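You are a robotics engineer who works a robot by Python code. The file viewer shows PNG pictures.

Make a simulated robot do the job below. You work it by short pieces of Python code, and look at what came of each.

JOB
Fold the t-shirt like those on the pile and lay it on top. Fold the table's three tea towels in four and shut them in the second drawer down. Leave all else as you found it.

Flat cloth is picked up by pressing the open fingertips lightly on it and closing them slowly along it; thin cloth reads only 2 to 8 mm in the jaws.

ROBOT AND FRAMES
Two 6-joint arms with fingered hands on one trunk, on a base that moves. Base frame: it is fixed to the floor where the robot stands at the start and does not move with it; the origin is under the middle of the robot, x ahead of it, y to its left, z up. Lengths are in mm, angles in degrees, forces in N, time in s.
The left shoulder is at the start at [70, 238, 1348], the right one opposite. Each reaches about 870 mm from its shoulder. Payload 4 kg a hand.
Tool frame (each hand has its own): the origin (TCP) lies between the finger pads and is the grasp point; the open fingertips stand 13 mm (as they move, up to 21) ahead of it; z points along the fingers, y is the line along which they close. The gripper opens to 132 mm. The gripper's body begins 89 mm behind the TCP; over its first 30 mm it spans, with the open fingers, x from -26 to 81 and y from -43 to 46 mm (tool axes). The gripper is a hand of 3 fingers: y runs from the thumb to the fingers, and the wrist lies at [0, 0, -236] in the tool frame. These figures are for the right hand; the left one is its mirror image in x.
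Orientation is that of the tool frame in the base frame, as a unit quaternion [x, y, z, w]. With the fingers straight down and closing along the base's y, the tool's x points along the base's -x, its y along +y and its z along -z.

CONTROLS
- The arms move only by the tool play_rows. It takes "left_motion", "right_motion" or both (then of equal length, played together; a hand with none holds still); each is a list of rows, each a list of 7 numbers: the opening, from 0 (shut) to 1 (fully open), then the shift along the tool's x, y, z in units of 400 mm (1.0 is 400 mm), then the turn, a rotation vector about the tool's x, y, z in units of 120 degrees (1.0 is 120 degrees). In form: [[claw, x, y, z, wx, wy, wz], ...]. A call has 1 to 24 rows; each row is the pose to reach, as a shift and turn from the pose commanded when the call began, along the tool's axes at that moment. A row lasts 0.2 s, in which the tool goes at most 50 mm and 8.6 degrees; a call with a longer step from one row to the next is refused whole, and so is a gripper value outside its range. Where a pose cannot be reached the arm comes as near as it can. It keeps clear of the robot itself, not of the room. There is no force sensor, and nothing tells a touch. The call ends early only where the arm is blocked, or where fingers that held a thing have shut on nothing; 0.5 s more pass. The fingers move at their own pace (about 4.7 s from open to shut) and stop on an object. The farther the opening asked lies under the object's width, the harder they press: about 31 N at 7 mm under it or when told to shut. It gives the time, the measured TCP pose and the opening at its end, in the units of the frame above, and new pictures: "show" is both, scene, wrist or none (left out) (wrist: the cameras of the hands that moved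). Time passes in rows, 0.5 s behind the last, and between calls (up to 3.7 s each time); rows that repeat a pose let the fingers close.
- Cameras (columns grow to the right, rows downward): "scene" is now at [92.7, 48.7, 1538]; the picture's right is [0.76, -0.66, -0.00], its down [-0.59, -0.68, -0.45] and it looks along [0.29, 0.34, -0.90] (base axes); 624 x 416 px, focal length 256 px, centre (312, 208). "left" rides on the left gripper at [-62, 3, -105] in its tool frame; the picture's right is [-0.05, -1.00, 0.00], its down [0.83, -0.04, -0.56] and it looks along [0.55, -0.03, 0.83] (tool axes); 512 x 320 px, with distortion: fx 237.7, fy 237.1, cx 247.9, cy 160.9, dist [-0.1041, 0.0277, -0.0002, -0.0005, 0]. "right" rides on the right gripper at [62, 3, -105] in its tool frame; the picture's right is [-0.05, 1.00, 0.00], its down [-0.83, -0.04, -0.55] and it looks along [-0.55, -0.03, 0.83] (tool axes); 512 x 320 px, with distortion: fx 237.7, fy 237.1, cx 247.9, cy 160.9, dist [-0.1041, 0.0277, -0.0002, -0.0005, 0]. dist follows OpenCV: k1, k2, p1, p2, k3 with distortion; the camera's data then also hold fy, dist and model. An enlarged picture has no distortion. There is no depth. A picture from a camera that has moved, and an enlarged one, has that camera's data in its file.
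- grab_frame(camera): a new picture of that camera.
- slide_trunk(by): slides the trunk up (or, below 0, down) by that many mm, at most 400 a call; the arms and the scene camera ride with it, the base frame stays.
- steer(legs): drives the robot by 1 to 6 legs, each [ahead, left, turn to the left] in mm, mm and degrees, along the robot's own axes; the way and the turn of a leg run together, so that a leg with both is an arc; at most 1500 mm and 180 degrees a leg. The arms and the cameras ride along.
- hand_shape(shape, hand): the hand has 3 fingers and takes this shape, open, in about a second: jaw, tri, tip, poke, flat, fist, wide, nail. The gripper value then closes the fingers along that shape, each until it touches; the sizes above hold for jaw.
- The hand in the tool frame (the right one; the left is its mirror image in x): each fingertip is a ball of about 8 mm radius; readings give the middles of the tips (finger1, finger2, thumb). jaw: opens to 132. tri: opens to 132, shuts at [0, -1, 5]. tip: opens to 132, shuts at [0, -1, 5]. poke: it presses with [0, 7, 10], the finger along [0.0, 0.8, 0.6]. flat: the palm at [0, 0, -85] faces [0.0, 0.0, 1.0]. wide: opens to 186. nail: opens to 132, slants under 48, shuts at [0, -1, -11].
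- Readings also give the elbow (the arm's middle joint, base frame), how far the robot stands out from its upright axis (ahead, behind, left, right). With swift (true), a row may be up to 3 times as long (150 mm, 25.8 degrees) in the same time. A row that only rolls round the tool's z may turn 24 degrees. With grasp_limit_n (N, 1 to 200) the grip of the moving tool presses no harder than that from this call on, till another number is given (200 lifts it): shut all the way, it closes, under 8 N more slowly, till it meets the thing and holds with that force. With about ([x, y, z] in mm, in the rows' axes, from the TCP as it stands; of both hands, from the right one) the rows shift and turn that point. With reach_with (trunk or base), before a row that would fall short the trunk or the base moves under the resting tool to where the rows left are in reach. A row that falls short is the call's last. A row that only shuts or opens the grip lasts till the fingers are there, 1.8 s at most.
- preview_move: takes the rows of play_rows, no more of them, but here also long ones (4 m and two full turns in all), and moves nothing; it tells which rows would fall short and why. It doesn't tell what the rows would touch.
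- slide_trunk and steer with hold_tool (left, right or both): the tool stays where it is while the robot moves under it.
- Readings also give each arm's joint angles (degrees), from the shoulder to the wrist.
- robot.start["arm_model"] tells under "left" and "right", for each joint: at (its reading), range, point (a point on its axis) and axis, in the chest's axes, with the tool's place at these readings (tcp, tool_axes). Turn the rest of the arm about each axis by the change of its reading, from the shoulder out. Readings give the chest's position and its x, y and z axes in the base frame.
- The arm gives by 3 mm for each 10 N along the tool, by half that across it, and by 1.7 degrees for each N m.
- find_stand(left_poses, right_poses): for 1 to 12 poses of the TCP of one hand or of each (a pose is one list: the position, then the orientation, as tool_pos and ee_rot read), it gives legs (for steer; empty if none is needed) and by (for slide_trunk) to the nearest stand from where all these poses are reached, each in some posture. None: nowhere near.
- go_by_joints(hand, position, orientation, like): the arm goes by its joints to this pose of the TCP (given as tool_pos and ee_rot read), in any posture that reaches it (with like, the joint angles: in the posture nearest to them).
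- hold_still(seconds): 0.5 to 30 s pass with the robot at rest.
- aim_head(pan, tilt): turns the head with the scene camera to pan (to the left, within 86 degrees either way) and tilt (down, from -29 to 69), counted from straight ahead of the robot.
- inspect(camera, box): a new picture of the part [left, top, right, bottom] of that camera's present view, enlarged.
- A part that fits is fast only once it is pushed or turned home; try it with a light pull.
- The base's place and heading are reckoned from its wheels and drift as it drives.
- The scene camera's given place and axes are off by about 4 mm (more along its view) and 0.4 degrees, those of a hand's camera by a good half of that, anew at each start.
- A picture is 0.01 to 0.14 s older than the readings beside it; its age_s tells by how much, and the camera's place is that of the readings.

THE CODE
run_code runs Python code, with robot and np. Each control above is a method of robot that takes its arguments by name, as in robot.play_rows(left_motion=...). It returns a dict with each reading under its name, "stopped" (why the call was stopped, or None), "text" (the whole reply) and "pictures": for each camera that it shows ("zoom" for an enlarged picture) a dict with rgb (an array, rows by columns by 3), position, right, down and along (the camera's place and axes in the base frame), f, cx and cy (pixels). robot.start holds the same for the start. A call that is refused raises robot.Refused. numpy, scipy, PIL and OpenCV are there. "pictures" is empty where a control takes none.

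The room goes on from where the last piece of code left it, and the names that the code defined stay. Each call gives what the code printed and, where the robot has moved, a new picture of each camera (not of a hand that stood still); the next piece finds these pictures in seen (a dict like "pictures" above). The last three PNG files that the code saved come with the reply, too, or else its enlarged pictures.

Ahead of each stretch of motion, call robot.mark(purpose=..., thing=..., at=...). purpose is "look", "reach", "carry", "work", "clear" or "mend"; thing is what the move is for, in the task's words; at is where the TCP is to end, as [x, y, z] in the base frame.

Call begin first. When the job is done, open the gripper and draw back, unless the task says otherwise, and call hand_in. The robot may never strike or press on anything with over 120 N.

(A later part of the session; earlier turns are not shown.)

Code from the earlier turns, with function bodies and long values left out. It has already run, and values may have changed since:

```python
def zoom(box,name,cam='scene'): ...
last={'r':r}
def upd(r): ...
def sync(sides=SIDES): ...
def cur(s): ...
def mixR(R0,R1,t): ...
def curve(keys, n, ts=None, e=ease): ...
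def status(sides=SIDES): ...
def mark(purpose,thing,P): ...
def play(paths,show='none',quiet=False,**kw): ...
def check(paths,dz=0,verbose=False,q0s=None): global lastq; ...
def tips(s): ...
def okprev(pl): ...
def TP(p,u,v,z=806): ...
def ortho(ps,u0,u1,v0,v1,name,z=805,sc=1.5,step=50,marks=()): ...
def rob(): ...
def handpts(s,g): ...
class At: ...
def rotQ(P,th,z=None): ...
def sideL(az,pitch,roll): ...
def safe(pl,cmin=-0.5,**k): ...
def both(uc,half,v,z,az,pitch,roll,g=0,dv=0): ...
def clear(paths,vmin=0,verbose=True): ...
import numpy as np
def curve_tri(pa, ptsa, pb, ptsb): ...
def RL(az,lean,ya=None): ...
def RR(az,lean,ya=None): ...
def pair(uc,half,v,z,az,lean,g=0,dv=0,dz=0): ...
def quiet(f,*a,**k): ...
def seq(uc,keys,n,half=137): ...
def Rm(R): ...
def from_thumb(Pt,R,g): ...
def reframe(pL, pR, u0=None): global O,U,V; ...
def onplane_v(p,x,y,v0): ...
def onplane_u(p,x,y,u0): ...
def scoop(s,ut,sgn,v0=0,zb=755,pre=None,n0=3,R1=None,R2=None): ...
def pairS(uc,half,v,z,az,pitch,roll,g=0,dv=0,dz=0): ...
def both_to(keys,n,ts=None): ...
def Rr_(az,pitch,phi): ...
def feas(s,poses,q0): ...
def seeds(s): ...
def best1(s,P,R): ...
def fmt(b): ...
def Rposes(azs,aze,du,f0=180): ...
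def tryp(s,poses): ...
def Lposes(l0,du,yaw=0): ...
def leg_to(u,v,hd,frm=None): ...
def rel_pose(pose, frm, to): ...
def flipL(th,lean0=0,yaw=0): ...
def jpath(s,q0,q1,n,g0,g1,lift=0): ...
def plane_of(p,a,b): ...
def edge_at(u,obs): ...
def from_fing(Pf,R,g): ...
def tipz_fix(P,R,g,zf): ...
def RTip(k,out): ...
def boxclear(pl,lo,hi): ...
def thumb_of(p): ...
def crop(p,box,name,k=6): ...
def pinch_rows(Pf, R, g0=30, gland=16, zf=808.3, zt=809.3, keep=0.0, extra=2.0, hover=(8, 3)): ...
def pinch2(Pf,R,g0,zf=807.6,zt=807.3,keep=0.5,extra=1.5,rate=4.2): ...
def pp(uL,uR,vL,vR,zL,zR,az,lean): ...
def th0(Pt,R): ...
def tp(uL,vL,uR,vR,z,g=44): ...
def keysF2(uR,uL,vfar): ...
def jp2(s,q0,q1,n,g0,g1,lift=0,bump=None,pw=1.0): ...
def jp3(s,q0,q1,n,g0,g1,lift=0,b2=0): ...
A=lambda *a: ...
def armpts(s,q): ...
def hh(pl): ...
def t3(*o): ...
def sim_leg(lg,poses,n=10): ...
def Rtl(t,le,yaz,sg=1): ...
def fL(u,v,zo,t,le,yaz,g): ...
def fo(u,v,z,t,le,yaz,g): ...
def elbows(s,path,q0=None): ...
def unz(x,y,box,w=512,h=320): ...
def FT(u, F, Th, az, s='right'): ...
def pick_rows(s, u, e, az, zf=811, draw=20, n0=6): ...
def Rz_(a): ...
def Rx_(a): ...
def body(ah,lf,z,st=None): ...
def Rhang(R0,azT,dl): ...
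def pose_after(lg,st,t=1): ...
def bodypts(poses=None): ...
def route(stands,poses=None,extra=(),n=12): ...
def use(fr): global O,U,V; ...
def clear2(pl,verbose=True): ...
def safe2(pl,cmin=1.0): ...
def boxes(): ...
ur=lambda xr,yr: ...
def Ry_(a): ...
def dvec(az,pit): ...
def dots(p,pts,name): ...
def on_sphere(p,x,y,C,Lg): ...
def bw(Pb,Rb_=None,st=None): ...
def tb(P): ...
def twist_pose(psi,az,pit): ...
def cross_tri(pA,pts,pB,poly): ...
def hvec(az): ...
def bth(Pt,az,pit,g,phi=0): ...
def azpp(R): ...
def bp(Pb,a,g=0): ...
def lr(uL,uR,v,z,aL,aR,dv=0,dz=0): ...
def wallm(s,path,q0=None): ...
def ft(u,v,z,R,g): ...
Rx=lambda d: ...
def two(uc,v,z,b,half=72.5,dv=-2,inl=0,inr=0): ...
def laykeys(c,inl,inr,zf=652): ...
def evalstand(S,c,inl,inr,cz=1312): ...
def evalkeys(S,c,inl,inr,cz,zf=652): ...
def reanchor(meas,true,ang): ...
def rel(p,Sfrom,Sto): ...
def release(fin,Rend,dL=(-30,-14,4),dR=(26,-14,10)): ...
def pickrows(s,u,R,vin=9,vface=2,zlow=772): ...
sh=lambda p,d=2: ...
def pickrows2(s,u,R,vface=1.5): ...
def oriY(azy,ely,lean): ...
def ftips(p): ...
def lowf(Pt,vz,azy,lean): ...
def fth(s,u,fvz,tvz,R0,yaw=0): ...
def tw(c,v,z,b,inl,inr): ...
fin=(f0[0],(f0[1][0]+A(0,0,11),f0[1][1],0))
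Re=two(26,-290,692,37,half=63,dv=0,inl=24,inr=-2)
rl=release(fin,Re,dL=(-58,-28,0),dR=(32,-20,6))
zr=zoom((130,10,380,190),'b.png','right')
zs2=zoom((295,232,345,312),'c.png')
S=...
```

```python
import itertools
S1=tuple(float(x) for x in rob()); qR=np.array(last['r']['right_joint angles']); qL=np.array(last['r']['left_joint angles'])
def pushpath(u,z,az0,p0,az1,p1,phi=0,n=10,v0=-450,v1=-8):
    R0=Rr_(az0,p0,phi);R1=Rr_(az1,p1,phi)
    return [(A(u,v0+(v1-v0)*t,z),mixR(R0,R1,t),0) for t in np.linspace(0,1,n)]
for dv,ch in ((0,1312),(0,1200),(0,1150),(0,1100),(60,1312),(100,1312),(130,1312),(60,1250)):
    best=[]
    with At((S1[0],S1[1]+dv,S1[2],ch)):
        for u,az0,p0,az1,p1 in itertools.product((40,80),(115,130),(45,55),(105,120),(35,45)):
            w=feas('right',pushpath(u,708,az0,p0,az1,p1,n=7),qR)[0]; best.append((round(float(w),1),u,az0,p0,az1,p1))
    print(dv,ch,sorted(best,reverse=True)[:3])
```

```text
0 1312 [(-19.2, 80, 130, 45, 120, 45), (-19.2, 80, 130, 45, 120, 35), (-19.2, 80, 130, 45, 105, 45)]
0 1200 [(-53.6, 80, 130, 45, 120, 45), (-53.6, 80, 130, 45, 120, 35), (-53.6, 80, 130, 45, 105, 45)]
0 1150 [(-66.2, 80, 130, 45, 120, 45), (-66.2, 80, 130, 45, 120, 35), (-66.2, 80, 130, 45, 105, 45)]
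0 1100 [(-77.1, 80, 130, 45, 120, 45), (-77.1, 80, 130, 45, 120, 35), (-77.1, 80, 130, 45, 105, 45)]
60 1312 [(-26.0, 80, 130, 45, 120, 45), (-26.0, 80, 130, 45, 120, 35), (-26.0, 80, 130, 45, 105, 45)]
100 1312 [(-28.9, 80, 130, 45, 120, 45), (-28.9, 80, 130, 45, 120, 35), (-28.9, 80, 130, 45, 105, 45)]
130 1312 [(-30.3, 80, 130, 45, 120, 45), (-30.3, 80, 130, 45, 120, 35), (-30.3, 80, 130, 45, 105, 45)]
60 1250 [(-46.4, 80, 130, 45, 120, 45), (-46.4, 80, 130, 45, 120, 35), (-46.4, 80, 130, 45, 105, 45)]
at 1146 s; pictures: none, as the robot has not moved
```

```python
print(np.round(azpp(cur('right')[1])),np.round(azpp(cur('left')[1])))
for side,q0,azs,us in (('right',qR,(90,105,120,135),(40,90)),('left',qL,(90,75,60),(20,60))):
  for dv,ch in ((0,1312),(0,1200),(120,1312)):
    with At((S1[0],S1[1]+dv,S1[2],ch)):
        for v in (-450,-8):
            res=[]
            for u,az,p,phi in itertools.product(us,azs,(30,45,60,72),(0,30,-30)):
                w=feas(side,[(A(u,v,708),Rr_(az,p,phi),0)],q0)[0]; res.append((round(float(w),1),u,az,p,phi))
            ok=[x for x in res if x[0]>2]
            print(side,dv,ch,v,len(ok),sorted(res,reverse=True)[:5])
```

```text
[145.  41.  31.] [ 68.  50. -13.]
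right 0 1312 -450 0 [(-5.5, 90, 135, 30, 30), (-5.5, 90, 135, 30, 0), (-5.5, 90, 135, 30, -30), (-12.5, 90, 120, 30, 30), (-12.5, 90, 120, 30, 0)]
right 0 1312 -8 0 [(-53.9, 90, 105, 45, 30), (-53.9, 90, 105, 45, 0), (-53.9, 90, 105, 45, -30), (-54.9, 90, 120, 45, 30), (-54.9, 90, 120, 45, 0)]
right 0 1200 -450 0 [(-15.4, 90, 135, 30, 30), (-15.4, 90, 135, 30, 0), (-15.4, 90, 135, 30, -30), (-40.3, 90, 135, 45, 30), (-40.3, 90, 135, 45, 0)]
right 0 1200 -8 15 [(6.8, 90, 135, 45, 30), (6.8, 90, 135, 45, 0), (6.8, 90, 135, 45, -30), (6.2, 90, 135, 30, 30), (6.2, 90, 135, 30, 0)]
right 120 1312 -450 0 [(-7.9, 90, 135, 30, 30), (-7.9, 90, 135, 30, 0), (-7.9, 90, 135, 30, -30), (-13.8, 40, 135, 30, 30), (-13.8, 40, 135, 30, 0)]
right 120 1312 -8 6 [(4.8, 90, 135, 30, 30), (4.8, 90, 135, 30, 0), (4.8, 90, 135, 30, -30), (2.4, 40, 135, 30, 30), (2.4, 40, 135, 30, 0)]
left 0 1312 -450 0 [(-1.3, 20, 60, 30, 30), (-1.3, 20, 60, 30, 0), (-1.3, 20, 60, 30, -30), (-7.4, 60, 60, 30, 30), (-7.4, 60, 60, 30, 0)]
left 0 1312 -8 0 [(-75.2, 20, 75, 45, 30), (-75.2, 20, 75, 45, 0), (-75.2, 20, 75, 45, -30), (-77.6, 20, 75, 30, -30), (-77.7, 20, 75, 30, 30)]
left 0 1200 -450 0 [(-9.0, 20, 60, 30, 30), (-9.0, 20, 60, 30, 0), (-9.0, 20, 60, 30, -30), (-22.7, 60, 60, 30, 30), (-22.7, 60, 60, 30, 0)]
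left 0 1200 -8 0 [(1.0, 20, 75, 30, 30), (1.0, 20, 75, 30, 0), (1.0, 20, 75, 30, -30), (-12.1, 20, 75, 45, 30), (-12.1, 20, 75, 45, 0)]
left 120 1312 -450 0 [(0.7, 20, 60, 30, 30), (0.7, 20, 60, 30, 0), (0.7, 20, 60, 30, -30), (-5.6, 60, 60, 30, 30), (-5.6, 60, 60, 30, 0)]
left 120 1312 -8 3 [(2.3, 20, 60, 30, 30), (2.3, 20, 60, 30, 0), (2.3, 20, 60, 30, -30), (-0.4, 20, 60, 60, 30), (-0.4, 20, 60, 60, 0)]
at 1146 s; pictures: none, as the robot has not moved
```

```python
for su,sv,hd in ((205,-592,0),(205,-620,0),(205,-640,0),(180,-620,0),(180,-620,5),(160,-620,7),(180,-640,5)):
    best=[]
    with At((su,sv,hd,1312)):
        for u,az0,p0,az1,p1 in itertools.product((0,),(70,80,90),(48,56),(70,80,90),(40,48)):
            w=feas('left',pushpath(u,708,az0,p0,az1,p1,n=8),qL)[0]; best.append((round(float(w),1),u,az0,p0,az1,p1))
    print(su,sv,hd,sorted(best,reverse=True)[:3])
print(last['r'].keys())
print({k:v for k,v in last['r'].items() if 'stand' in k or 'out' in k})
```

```text
205 -592 0 [(4.2, 0, 70, 56, 90, 48), (4.2, 0, 70, 56, 90, 40), (4.2, 0, 70, 56, 80, 48)]
205 -620 0 [(7.8, 0, 70, 56, 80, 48), (7.8, 0, 70, 56, 80, 40), (7.8, 0, 70, 56, 70, 48)]
205 -640 0 [(10.5, 0, 70, 56, 70, 48), (10.5, 0, 70, 56, 70, 40), (9.7, 0, 70, 48, 70, 48)]
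180 -620 0 [(7.3, 0, 70, 48, 70, 48), (7.3, 0, 70, 48, 70, 40), (6.4, 0, 70, 48, 80, 40)]
180 -620 5 [(5.5, 0, 70, 48, 70, 40), (4.6, 0, 70, 56, 70, 40), (4.4, 0, 70, 48, 70, 48)]
160 -620 7 [(0.8, 0, 70, 48, 70, 40), (-0.4, 0, 70, 48, 70, 48), (-0.9, 0, 70, 56, 70, 40)]
180 -640 5 [(5.5, 0, 70, 48, 70, 40), (4.4, 0, 70, 48, 70, 48), (4.3, 0, 70, 56, 70, 40)]
dict_keys(['stopped', 'text', 'time', 'left_tool_pos', 'left_ee_rot', 'left_finger_gap', 'left_shape', 'left_fingertips', 'left_joint angles', 'left_elbow', 'right_tool_pos', 'right_ee_rot', 'right_finger_gap', 'right_shape', 'right_fingertips', 'right_joint angles', 'right_elbow', "left joints allow a turn about the tool's z of", "right joints allow a turn about the tool's z of", 'trunk travel left (down, up)', 'robot x, y, heading', 'stands out', 'chest position', 'chest axes', 'head pan, tilt', 'pictures', 'bad'])
{"left joints allow a turn about the tool's z of": [140.0, -200.0], "right joints allow a turn about the tool's z of": [210.0, -130.0], 'stands out': [510.0, 260.0, 300.0, 300.0]}
at 1146 s; pictures: none, as the robot has not moved
```

```python
hp=handpts('left',0); pts,rad=(hp[0],hp[1]) if isinstance(hp,tuple) else (hp[:,:3],hp[:,3])
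pts=np.array(pts); rad=np.array(rad); print(np.c_[pts,rad].round().tolist())
for az,p in ((70,50),(75,40),(80,35),(80,28),(85,20)):
    Q=pts@Rr_(az,p,0).T; f=Q[:,1]+rad; o=np.argsort(-f)[:4]; print(az,p,[(int(i),round(f[i],1),round(Q[i,2])) for i in o])
for su,sv,hd,ch in ((205,-640,0,1312),(205,-620,0,1312),(205,-600,0,1312),(205,-640,0,1270)):
    with At((su,sv,hd,ch)):
        print(su,sv,ch,'end',[(az,p,round(float(feas('left',[(A(0,-14,706),Rr_(az,p,0),0)],qL)[0]),1)) for az in (70,80) for p in (20,28,35)])
        print('   start',[(az,p,round(float(feas('left',[(A(0,-455,706),Rr_(az,p,0),0)],qL)[0]),1)) for az in (60,70,80) for p in (30,40,50)])
```

```text
[[12.0, 8.0, 5.0, 8.0], [-12.0, 8.0, 5.0, 8.0], [0.0, -8.0, 4.0, 8.0], [15.0, 22.0, -19.0, 9.0], [-15.0, 22.0, -19.0, 9.0], [0.0, -22.0, -20.0, 9.0], [15.0, 42.0, -49.0, 11.0], [-15.0, 42.0, -49.0, 11.0], [0.0, -42.0, -47.0, 11.0], [0.0, 20.0, -100.0, 27.0], [0.0, -18.0, -100.0, 27.0], [-68.0, 3.0, -108.0, 16.0], [0.0, 0.0, -170.0, 42.0], [0.0, 0.0, -236.0, 58.0]]
70 50 [(0, np.float64(21.2), 2), (3, np.float64(18.5), 29), (6, np.float64(16.8), 65), (1, np.float64(13.0), 2)]
75 40 [(0, np.float64(20.1), 3), (1, np.float64(13.9), 3), (3, np.float64(12.5), 29), (2, np.float64(5.7), -9)]
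80 35 [(0, np.float64(18.9), 4), (1, np.float64(14.8), 4), (3, np.float64(8.7), 29), (2, np.float64(6.4), -9)]
80 28 [(0, np.float64(18.4), 5), (1, np.float64(14.2), 5), (2, np.float64(7.5), -9), (3, np.float64(5.3), 28)]
85 20 [(0, np.float64(16.6), 6), (1, np.float64(14.5), 6), (2, np.float64(8.8), -9), (3, np.float64(0.0), 27)]
205 -640 1312 end [(70, 20, 7.3), (70, 28, 13.3), (70, 35, 12.9), (80, 20, 10.0), (80, 28, 9.8), (80, 35, 9.5)]
   start [(60, 30, 14.4), (60, 40, 11.5), (60, 50, 10.7), (70, 30, 12.9), (70, 40, 10.1), (70, 50, 9.4), (80, 30, 3.5), (80, 40, 8.9), (80, 50, 7.8)]
205 -620 1312 end [(70, 20, 13.5), (70, 28, 13.5), (70, 35, 13.1), (80, 20, 10.0), (80, 28, 9.8), (80, 35, 9.5)]
   start [(60, 30, 12.5), (60, 40, 9.3), (60, 50, 8.2), (70, 30, 11.1), (70, 40, 8.0), (70, 50, 6.9), (80, 30, 1.7), (80, 40, 7.1), (80, 50, 6.1)]
205 -600 1312 end [(70, 20, 13.8), (70, 28, 13.6), (70, 35, 13.2), (80, 20, 10.0), (80, 28, 9.8), (80, 35, 9.5)]
   start [(60, 30, 10.8), (60, 40, 7.3), (60, 50, 5.8), (70, 30, 9.5), (70, 40, 6.0), (70, 50, 4.6), (80, 30, 0.3), (80, 40, 5.2), (80, 50, 3.9)]
205 -640 1270 end [(70, 20, 14.0), (70, 28, 13.8), (70, 35, 13.4), (80, 20, 10.1), (80, 28, 9.8), (80, 35, 9.5)]
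   start [(60, 30, 8.0), (60, 40, 5.7), (60, 50, 5.5), (70, 30, 6.5), (70, 40, 4.3), (70, 50, 4.2), (80, 30, 5.6), (80, 40, 3.4), (80, 50, 3.3)]
at 1146 s; pictures: none, as the robot has not moved
```

```python
SP=(205,-640,0); RP=Rr_(72,32,0)
cL=cur('left'); cR=cur('right')
for tgt in ((A(0,-440,775),Rr_(72,38,0),0),(A(0,-400,785),Rr_(72,40,0),0),(A(5,-470,760),Rr_(72,36,0),0)):
    kL=rel(tgt,SP,S1); kR=bp((130,350,850),(125,32,15),90)
    k1L=(cL[0]+A(-4,-6,62),mixR(cL[1],kL[1],0.2),26); k1R=(cR[0]+A(10,-8,55),mixR(cR[1],kR[1],0.3),52)
    pl=both_to([(k1L,k1R),(kL,kR)],14,ts=[0,1,3.2])
    print(kL[0].round(),kR[0].round()); print(safe2(pl,cmin=8))
```

```text
[-121. -576.  775.] [ 194. -388.  850.]
left n 14 err 0.0@2 body 5.2@3 step 40 1.6 min [-63.  -4.  89.  20. -49. -98.] max [-12.   7. 116.  93. -11. -26.]
right n 14 err 0.0@3 body 2.7@4 step 17 1.4 min [-41.  -7.  87.  40. -50. -46.] max [-12.   2. 123.  50. -39. -40.]
clear2 {'left': ((20.0, 'wall'), 'elbow-wall', 31), 'right': ((27.7, 'sideR'), 'elbow-wall', 481)}
True
[-126. -536.  785.] [ 194. -388.  850.]
left n 14 err 0.0@2 body 5.2@3 step 34 1.4 min [-59.  -4.  89.  19. -49. -54.] max [-12.   7. 119.  50. -15. -26.]
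right n 14 err 0.0@3 body 2.7@4 step 17 1.4 min [-41.  -7.  87.  40. -50. -46.] max [-12.   2. 123.  50. -39. -40.]
clear2 {'left': ((16.4, 'wall'), 'elbow-wall', 27), 'right': ((27.7, 'sideR'), 'elbow-wall', 481)}
True
[-113. -605.  760.] [ 194. -388.  850.]
left n 14 err 0.0@1 body 5.3@3 step 44 1.8 min [ -64.   -4.   89.   20.  -49. -135.] max [-12.   5. 112. 128. -13. -26.]
right n 14 err 0.0@3 body 2.7@4 step 17 1.4 min [-41.  -7.  87.  40. -50. -46.] max [-12.   2. 123.  50. -39. -40.]
clear2 {'left': ((19.2, 'front'), 'elbow-wall', 40), 'right': ((27.7, 'sideR'), 'elbow-wall', 481)}
True
at 1146 s; pictures: scene
```

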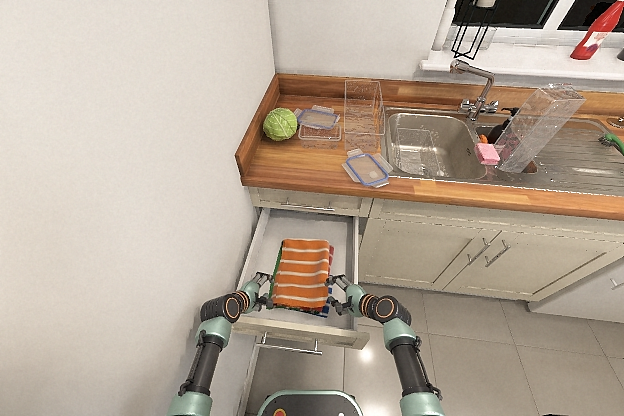

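```python
for az0,p0,az1,p1,u in ((72,32,72,32,0),(62,32,72,32,0),(56,30,72,32,5),(60,22,74,30,0),(56,40,72,32,5)):
    with At((*SP,1312)):
        P_=[(A(u+5,-468,765),Rr_(az0,p0+3,0),0)]+pushpath(u,696,az0,p0,az1,p1,n=12,v0=-460,v1=-14)
        w,qs=feas('left',P_,[-63,7,0,116,93,-11,-98]); qs=np.array(qs)
        print(az0,p0,az1,p1,round(float(w),1)); print(qs[:,4].round(),qs[:,5].round(),qs[:,0].round(),sep='\n')
```

```text
72 32 72 32 1.1
[132. 148. 140. 131. 118. 105.  93.  83.  77.  74.  74.  77.  87.]
[-16. -26. -22. -19. -17. -16. -16. -16. -17. -17. -18. -18. -17.]
[-65. -53. -49. -45. -40. -34. -28. -22. -16.  -9.  -2.   6.  15.]
62 32 72 32 2.4
[122. 136. 129. 120. 111. 102.  93.  86.  80.  77.  76.  78.  87.]
[-20. -30. -26. -24. -22. -21. -20. -20. -20. -20. -20. -19. -17.]
[-64. -52. -48. -43. -38. -33. -27. -21. -15.  -9.  -2.   6.  15.]
56 30 72 32 4.0
[122. 132. 126. 120. 112. 104.  97.  90.  84.  80.  78.  79.  86.]
[-25. -35. -32. -29. -26. -25. -24. -23. -22. -21. -20. -19. -17.]
[-62. -50. -46. -42. -37. -32. -26. -21. -15.  -8.  -1.   6.  15.]
60 22 74 30 6.0
[143. 146. 143. 139. 134. 127. 120. 112. 105.  98.  94.  93.  99.]
[-34. -46. -40. -36. -31. -28. -25. -23. -21. -19. -18. -17. -16.]
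[-60. -46. -43. -40. -36. -31. -26. -21. -15.  -8.  -2.   6.  15.]
56 40 72 32 2.3
[ 79. 106.  98.  90.  83.  78.  73.  70.  68.  67.  69.  74.  86.]
[-20. -24. -24. -23. -23. -23. -24. -24. -23. -22. -21. -19. -17.]
[-64. -53. -48. -43. -38. -33. -27. -21. -15.  -8.  -1.   6.  15.]
at 1146 s; pictures: none, as the robot has not moved
```

```python
for tgt in ((A(5,-455,768),Rr_(56,43,0),0),(A(25,-450,770),Rr_(58,43,0),0),(A(20,-445,770),Rr_(62,44,0),0)):
    kL=rel(tgt,SP,S1); kR=bp((130,350,850),(125,32,15),90)
    k1L=(cL[0]+A(-4,-6,62),mixR(cL[1],kL[1],0.2),26); k1R=(cR[0]+A(10,-8,55),mixR(cR[1],kR[1],0.3),52)
    pl=both_to([(k1L,k1R),(kL,kR)],15,ts=[0,1,3.2])
    print(kL[0].round(),kR[0].round()); print(check(pl)); clear2(pl); print({k:boxclear(pl,*b)['left'] for k,b in boxes().items()})
```

```text
[-115. -590.  768.] [ 194. -388.  850.]
left n 15 err 0.0@2 body 5.9@0 step 39 1.9 min [-62.  -3.  89.  22. -51. -81.] max [-11.  17. 117.  74. -20. -28.]
right n 15 err 0.0@3 body 2.7@5 step 15 1.3 min [-41.  -6.  86.  40. -50. -46.] max [-12.   2. 123.  50. -39. -40.]
True
clear2 {'left': ((-16.0, 'wall'), 'elbow-wall', -24), 'right': ((27.4, 'sideR'), 'elbow-wall', 481)}
{'cab': 274.8, 'top': 268.4, 'wall': -16.0, 'h1': 238.9, 'h3': 306.1, 'front': 23.7, 'floor': 69.3, 'sideL': 71.7, 'sideR': 246.3}
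[ -95. -583.  770.] [ 194. -388.  850.]
left n 15 err 0.0@2 body 5.9@0 step 38 1.7 min [-62.  -3.  89.  22. -51. -77.] max [-11.  10. 117.  66. -22. -28.]
right n 15 err 0.0@3 body 2.7@5 step 15 1.3 min [-41.  -6.  86.  40. -50. -46.] max [-12.   2. 123.  50. -39. -40.]
True
clear2 {'left': ((8.7, 'wall'), 'elbow-wall', 13), 'right': ((27.4, 'sideR'), 'elbow-wall', 481)}
{'cab': 274.8, 'top': 268.5, 'wall': 8.7, 'h1': 238.9, 'h3': 306.1, 'front': 25.4, 'floor': 69.3, 'sideL': 71.4, 'sideR': 246.5}
[-101. -578.  770.] [ 194. -388.  850.]
left n 15 err 0.0@2 body 5.8@1 step 37 1.4 min [-62.  -3.  89.  21. -51. -69.] max [-12.   8. 118.  59. -21. -27.]
right n 15 err 0.0@3 body 2.7@5 step 15 1.3 min [-41.  -6.  86.  40. -50. -46.] max [-12.   2. 123.  50. -39. -40.]
True
clear2 {'left': ((15.2, 'wall'), 'elbow-wall', 23), 'right': ((27.4, 'sideR'), 'elbow-wall', 481)}
{'cab': 274.8, 'top': 268.6, 'wall': 15.2, 'h1': 239.0, 'h3': 306.1, 'front': 25.5, 'floor': 69.3, 'sideL': 71.6, 'sideR': 246.2}
at 1146 s; pictures: none, as the robot has not moved
```

```python
tgt=(A(36,-448,772),Rr_(62,44,0),0)
kL=rel(tgt,SP,S1); kR=bp((130,350,850),(125,32,15),90)
k1L=(cL[0]+A(-3,-6,62),mixR(cL[1],kL[1],0.2),26); k1R=(cR[0]+A(10,-8,55),mixR(cR[1],kR[1],0.3),52)
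pl=both_to([(k1L,k1R),(kL,kR)],15,ts=[0,1,3.2])
if safe2(pl,cmin=20):
    mark('reach','second drawer, front',(12,-450,696))
    r=play(pl,quiet=True)
    if not r['bad']:
        lg=[float(x) for x in leg_to(*SP)]; print(lg)
        r=upd(robot.steer(legs=[lg])); sync(); print(r['stopped'],rob()); status()
        zs=zoom((170,235,390,416),'a.png')
```

```text
left n 15 err 0.0@2 body 5.8@2 step 37 1.4 min [-62.  -3.  89.  21. -51. -72.] max [-11.   4. 119.  58. -23. -27.]
right n 15 err 0.0@3 body 2.7@5 step 15 1.3 min [-41.  -6.  86.  40. -50. -46.] max [-12.   2. 123.  50. -39. -40.]
clear2 {'left': ((26.3, 'front'), 'elbow-wall', 49), 'right': ((27.4, 'sideR'), 'elbow-wall', 481)}
[104.67613304600283, -105.93258371703145, -6.670682558707682]
None (np.float64(204.32441600646885), np.float64(-645.0484015009412), np.float64(-0.12931744129230083))
left at [  36.2 -447.1  770.9] off [0. 0. 0.] ang 0.0 gap 0.0 tips [[-11.9, 3.2, 5.3], [12.1, 4.0, 5.5], [0.2, -3.9, 2.5]] q [-62.0, 3.2, 0.0, 118.2, 57.6, -22.6, -72.4]
right at [ 334.5 -290.   849.4] off [0. 0. 0.] ang 0.0 gap 87.2 tips [[12.2, 52.3, 4.5], [-11.9, 53.3, 5.4], [-0.3, -54.2, 4.4]] q [-41.2, 2.2, 0.0, 122.7, 50.0, -39.1, -45.6]
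t 1152.1 chest z 1311.7
at 1153 s; pictures: scene, right, left, a.png
```

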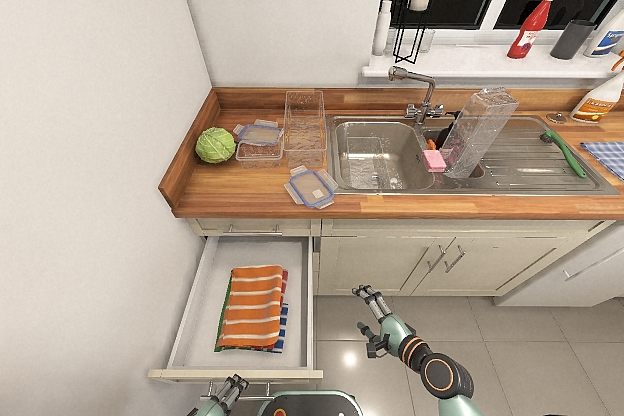

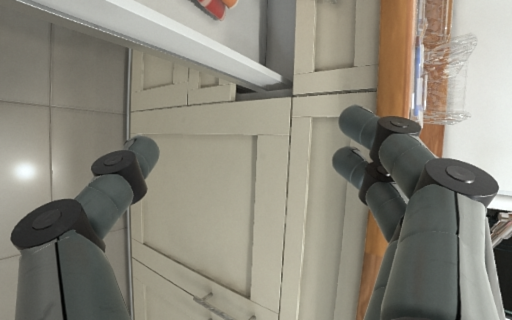

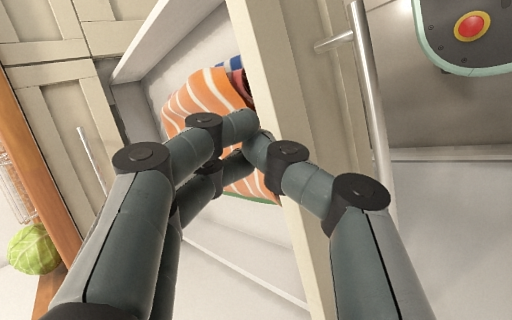

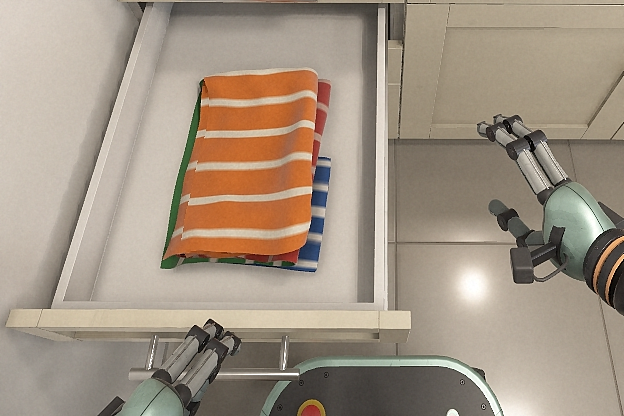

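```python
print('outer corners',TP(zs,411,329,723),TP(zs,5,327,723),'inner',TP(zs,411,311,723),'handle',TP(zs,300,375,654.5),TP(zs,129,374,654.5))
zb=zoom((200,255,300,365),'a.png'); zl=zoom((150,40,290,210),'b.png','left'); zr=zoom((170,0,340,110),'c.png','right')
```

```text
outer corners [ 233.7 -425.7  723. ] [-227.7 -424.2  723. ] inner [ 234.1 -408.3  723. ] handle [ 103.7 -463.6  654.5] [ -98.7 -462.8  654.5]
at 1156 s; pictures: a.png, b.png, c.png
```

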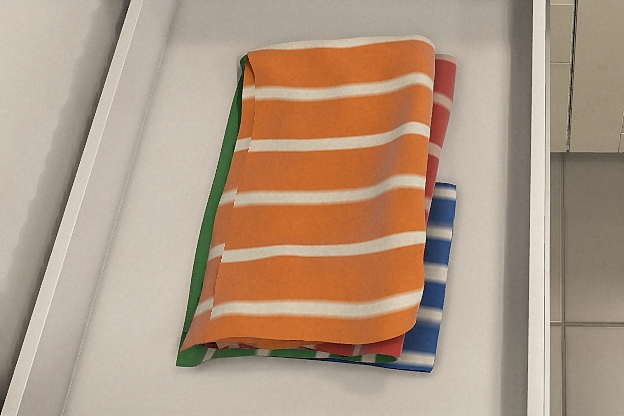

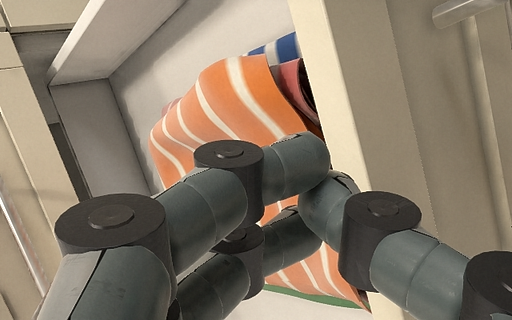

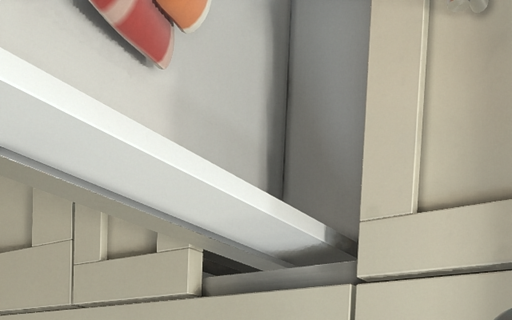

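```python
for a,poly in (((233,58),[(340,308),(390,303),(421,296)]),((198,79),[(340,247),(390,239),(426,236)]),((178,104),[(360,192),(395,181),(425,183)]),((165,117),[(360,139),(400,129),(429,129)]),((151,136),[(360,90),(410,78),(434,83)])):
    print(cross_tri(zl,[a],zb,poly))
FACE=-425
R0=Rr_(57,40,0); R1=Rr_(72,32,0)
lead=lambda R: float(((pts@R.T)[:,1]+rad).max())
print(lead(R0),lead(R1))
cL=cur('left')
ap=curve([cL,(A(22,-458,738),mixR(cL[1],R0,0.6),0),(A(10,-459,704),R0,0),(A(8,FACE-lead(R0)-3,697),R0,0)],9)
push=curve([ap[-1],(A(2,-40,697),R1,0)],18)
pl={'left':ap+push}
print(check(pl)); print({k:boxclear({'left':ap},*b)['left'] for k,b in boxes().items()}); print('handle',boxclear({'left':ap},(-100,-470,648),(104,-457,661)))
print({k:boxclear({'left':push+[(A(2,-13,697),R1,0)]},*boxes()[k])['left'] for k in ('cab','top','wall','h1')},hh({'left':pl['left'],'right':[cur('right')]*len(pl['left'])}))
print([round(p[0][1]) for p in push])
```

```text
[(array([ 106.9, -309.5,  686.8]), np.float64(4.8))]
[(array([ 107.2, -263.8,  688.2]), np.float64(4.4))]
[(array([ 101.3, -218.9,  685.8]), np.float64(1.8))]
[(array([  99.9, -167.2,  676.1]), np.float64(2.2))]
[(array([  91.8, -120.5,  674.9]), np.float64(0.3))]
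22.330202983405247 20.024769211959953
left n 27 err 0.0@6 body 12.3@26 step 28 1.2 min [ -61.    3.   51.   62.  -24. -114.] max [ 10.  11. 117. 102. -18. -74.]
True
{'cab': 430.6, 'top': 418.8, 'wall': 87.5, 'h1': 390.0, 'h3': 427.9, 'front': -2.0, 'floor': 65.5, 'sideL': 153.0, 'sideR': 147.7}
handle {'left': 19.3}
{'cab': -4.0, 'top': 93.2, 'wall': 88.3, 'h1': 16.9} 280.2
[-437, -420, -401, -379, -355, -329, -302, -274, -245, -217, -189, -162, -136, -111, -89, -70, -53, -40]
at 1156 s; pictures: none, as the robot has not moved
```

```python
a=ap[-1]
soft=[(a[0]+A(0,4,0),R0,0),(a[0]+A(0,11,0),R0,0)]
push=soft+curve([soft[-1],(A(2,-32,697),R1,0)],19)
if check({'left':ap+push}) and okprev({'left':ap+push}):
    r=play({'left':ap},quiet=True)
    if not r['bad']:
        mark('work','second drawer, push shut',(2,-12,697))
        r=play({'left':push},show='wrist')
        zs=zoom((170,195,350,315),'a.png'); zl=zoom((120,0,400,260),'b.png','left'); zr=zoom((150,0,380,130),'c.png','right')
```

```text
left n 30 err 0.0@6 body 12.2@29 step 27 1.2 min [ -61.    3.   48.   62.  -24. -114.] max [ 12.  11. 117. 102. -18. -74.]
left at [  1.2 -32.9 695.7] off [-0.8 -0.9 -1.3] ang 0.1 gap 0.0 tips [[-12.5, 2.5, 4.1], [12.2, 2.7, 3.0], [0.1, -5.6, 3.1]] q [11.1, 2.8, 0.0, 49.4, 79.6, -17.5, -86.8]
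t 1166.0 chest z 1311.7
at 1166 s; pictures: scene, left, a.png, b.png, c.png
```

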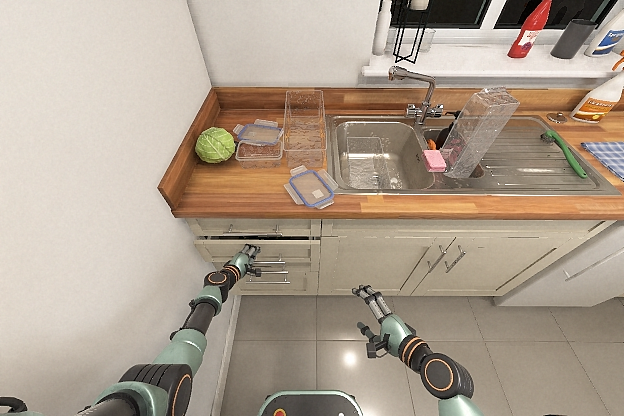

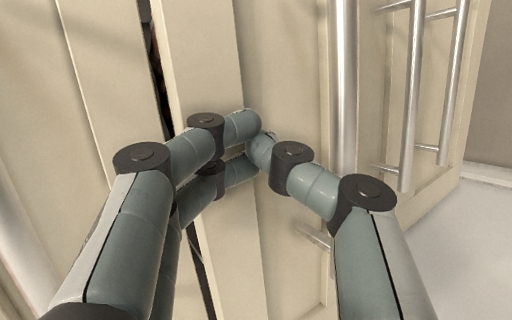

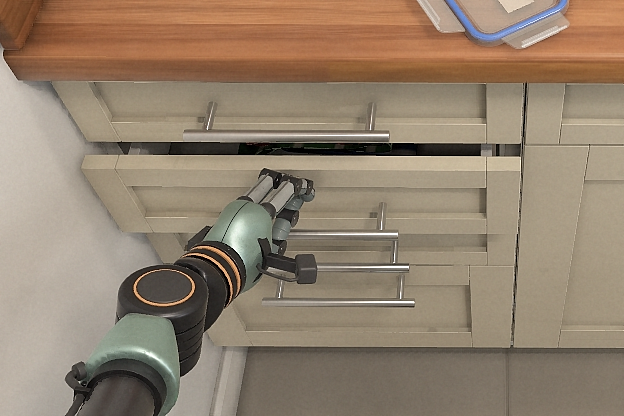

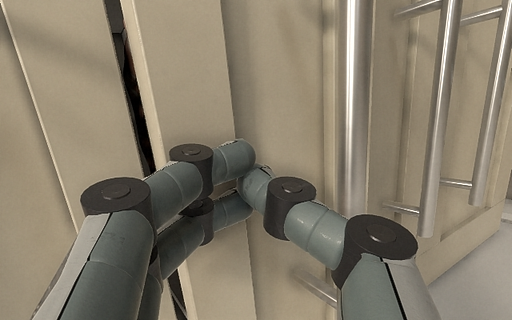

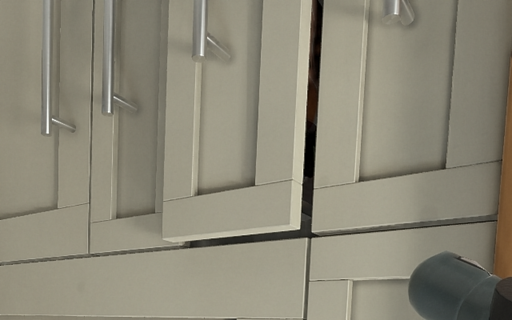

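```python
print('drawer corner',t3((zs,521,171),(zr,290,226)),TP(zs,521,171,723),TP(zs,521,157,723))
print('top drawer lower corner',t3((zs,522,143),(zr,313,233)),'door corner',t3((zs,526,146),(zr,307,238)))
print('handle2',TP(zs,398,235,654.5),'h1',TP(zs,389,136,793),'h3',TP(zs,409,268,516)); print(tips('left'))
```

```text
drawer corner (array([236.9, -14.4, 719.8]), array([2.6, 2.6])) [234.3 -17.8 723. ] [234.7  -0.5 723. ]
top drawer lower corner (array([238. ,  15.9, 726.7]), array([2.2, 2.2])) door corner (array([242.2,  15.4, 721.5]), array([2., 2.]))
handle2 [102.7 -55.7 654.5] h1 [102.7 -21.4 793. ] h3 [102.8 -26.7 516. ]
[[ 14.6 -32.2 695.6]
 [ -9.2 -25.4 696.4]
 [  1.  -33.2 689.3]]
at 1166 s; pictures: none, as the robot has not moved
```

```python
c=cur('left')
L=[(c[0]+A(0,d,0),c[1],0) for d in (5,11,17,22,26,28)]
print(boxclear({'left':L},(-101,-30,786.5),(103,12,799.5)))
if check({'left':L}):
    r=play({'left':L},show='wrist'); print(tips('left'))
    zs=zoom((170,195,350,315),'a.png'); zr=zoom((220,20,340,130),'c.png','right')
```

```text
{'left': 16.9}
left n 6 err 0.0@4 body 12.0@5 step 6 0.0 min [ 13.   3.  38.  82. -17. -99.] max [ 19.   3.  47.  90. -17. -89.]
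left at [  0.6  -3.8 696.5] off [-1.4  0.2 -0.5] ang 0.1 gap 0.0 tips [[-12.5, 2.5, 4.1], [12.5, 3.6, 4.1], [0.1, -5.6, 3.1]] q [18.6, 2.7, 0.0, 38.7, 89.8, -17.3, -97.9]
t 1167.6 chest z 1311.8
[[ 14.   -3.1 696.4]
 [ -9.6   5.2 697.4]
 [  0.4  -4.1 690.1]]
at 1168 s; pictures: scene, left, a.png, c.png
```

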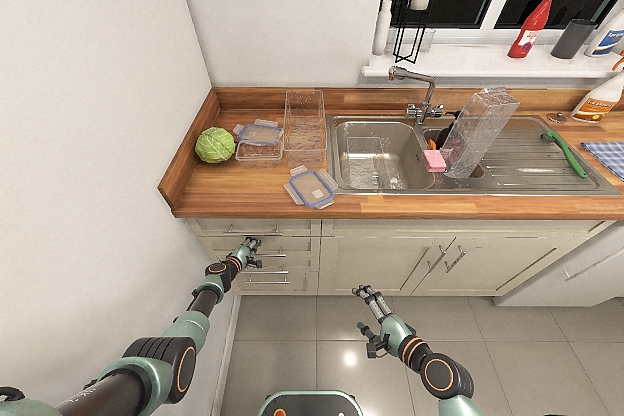

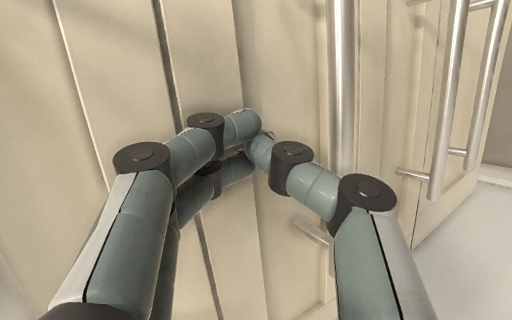

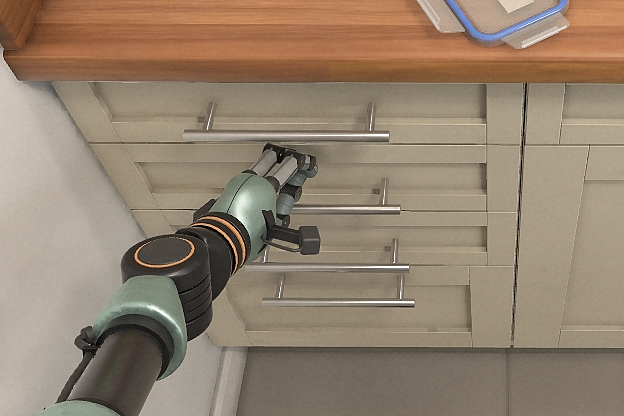

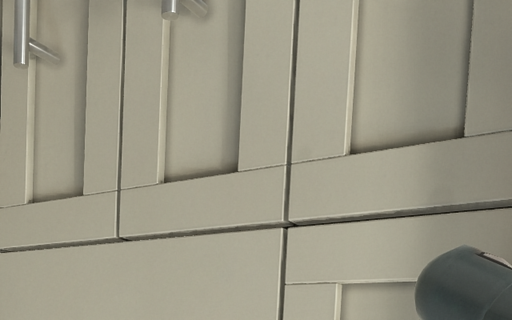

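```python
zr=zoom((235,70,315,120),'c.png','right'); zs=zoom((296,226,336,282),'a.png'); zl=zoom((190,90,290,190),'b.png','left')
```

```text
at 1168 s; pictures: c.png, a.png, b.png
```

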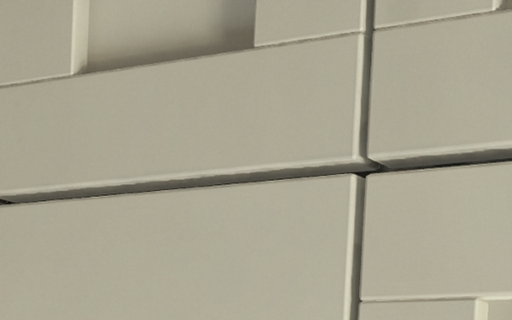

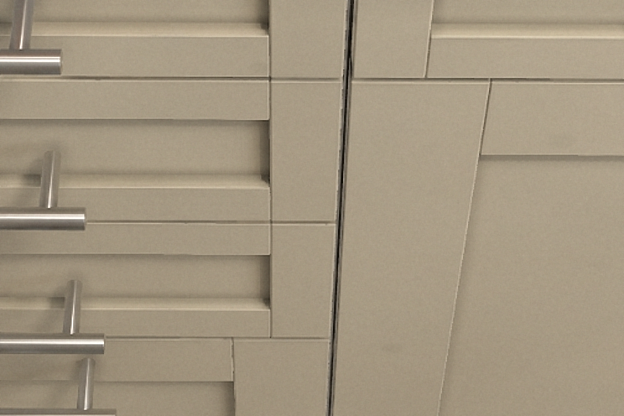

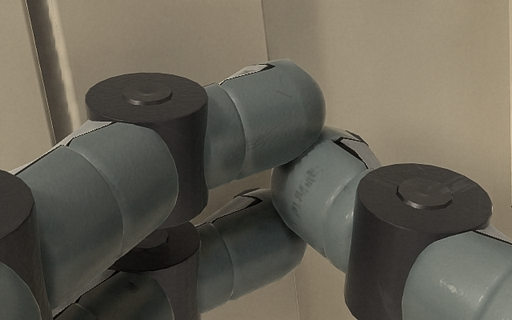

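```python
DOUT=0
c=cur('left'); kE=bp((-140,350,850),(55,32,-12),88)
L=curve([c,(c[0]+A(-4,-70,10),c[1],0),(A(20,-180,780),mixR(c[1],kE[1],0.6),44),kE],19,ts=[0,1,2.6,4.4])
print([round(p[2]) for p in L]); print('handles',boxclear({'left':L},(-101,-30,786.5),(103,12,799.5)),boxclear({'left':L},(-101,-30,648),(103,12,661)),hh({'left':L,'right':[cur('right')]*len(L)}))
if check({'left':L}) and okprev({'left':L}):
    mark('clear','second drawer',kE[0])
    r=play({'left':L},show='wrist')
    zs=zoom((170,195,350,315),'a.png')
```

```text
[0, 0, 0, 0, 0, 6, 13, 21, 29, 37, 45, 52, 58, 65, 71, 76, 81, 85, 88]
handles {'left': 16.7} {'left': 18.9} 216.8
left n 19 err 0.0@8 body 12.2@0 step 25 1.6 min [-42.   3.  42.  52. -37. -94.] max [ 16.   8. 123.  86. -17. -46.]
left at [  64.  -295.3  849.9] off [-1.  -0.6 -0.1] ang 0.2 gap 86.4 tips [[-11.8, 52.2, 4.7], [12.3, 51.8, 4.7], [-0.1, -53.0, 3.9]] q [-42.0, 5.8, 0.0, 123.0, 51.9, -37.3, -47.4]
t 1171.8 chest z 1311.7
at 1172 s; pictures: scene, left, a.png
```

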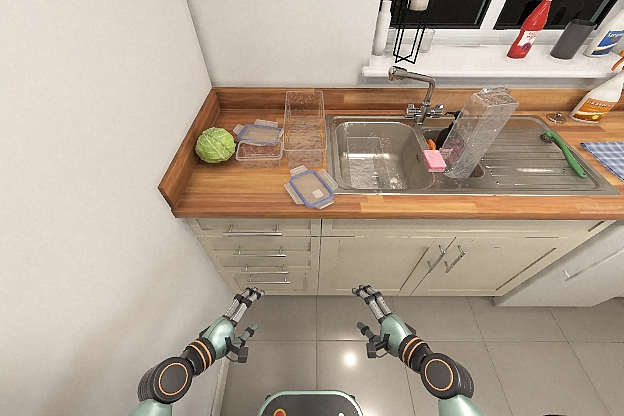

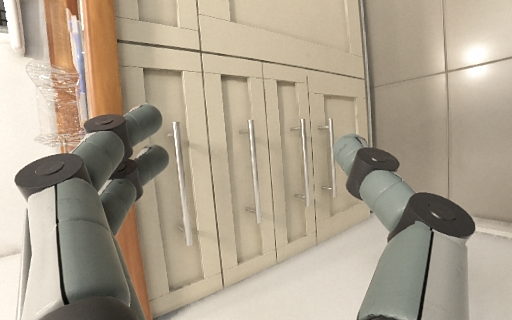

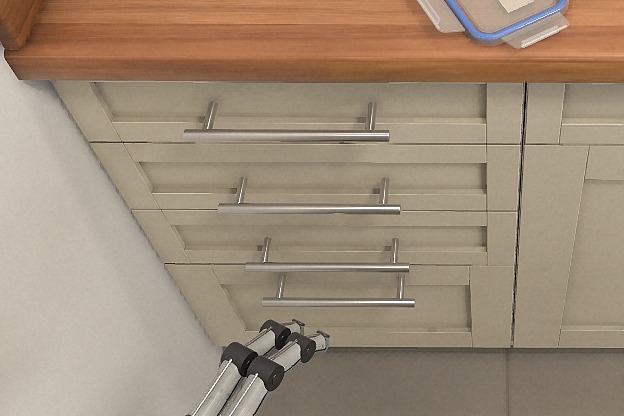

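Request:
hand_in()

```text
Handed in.
```

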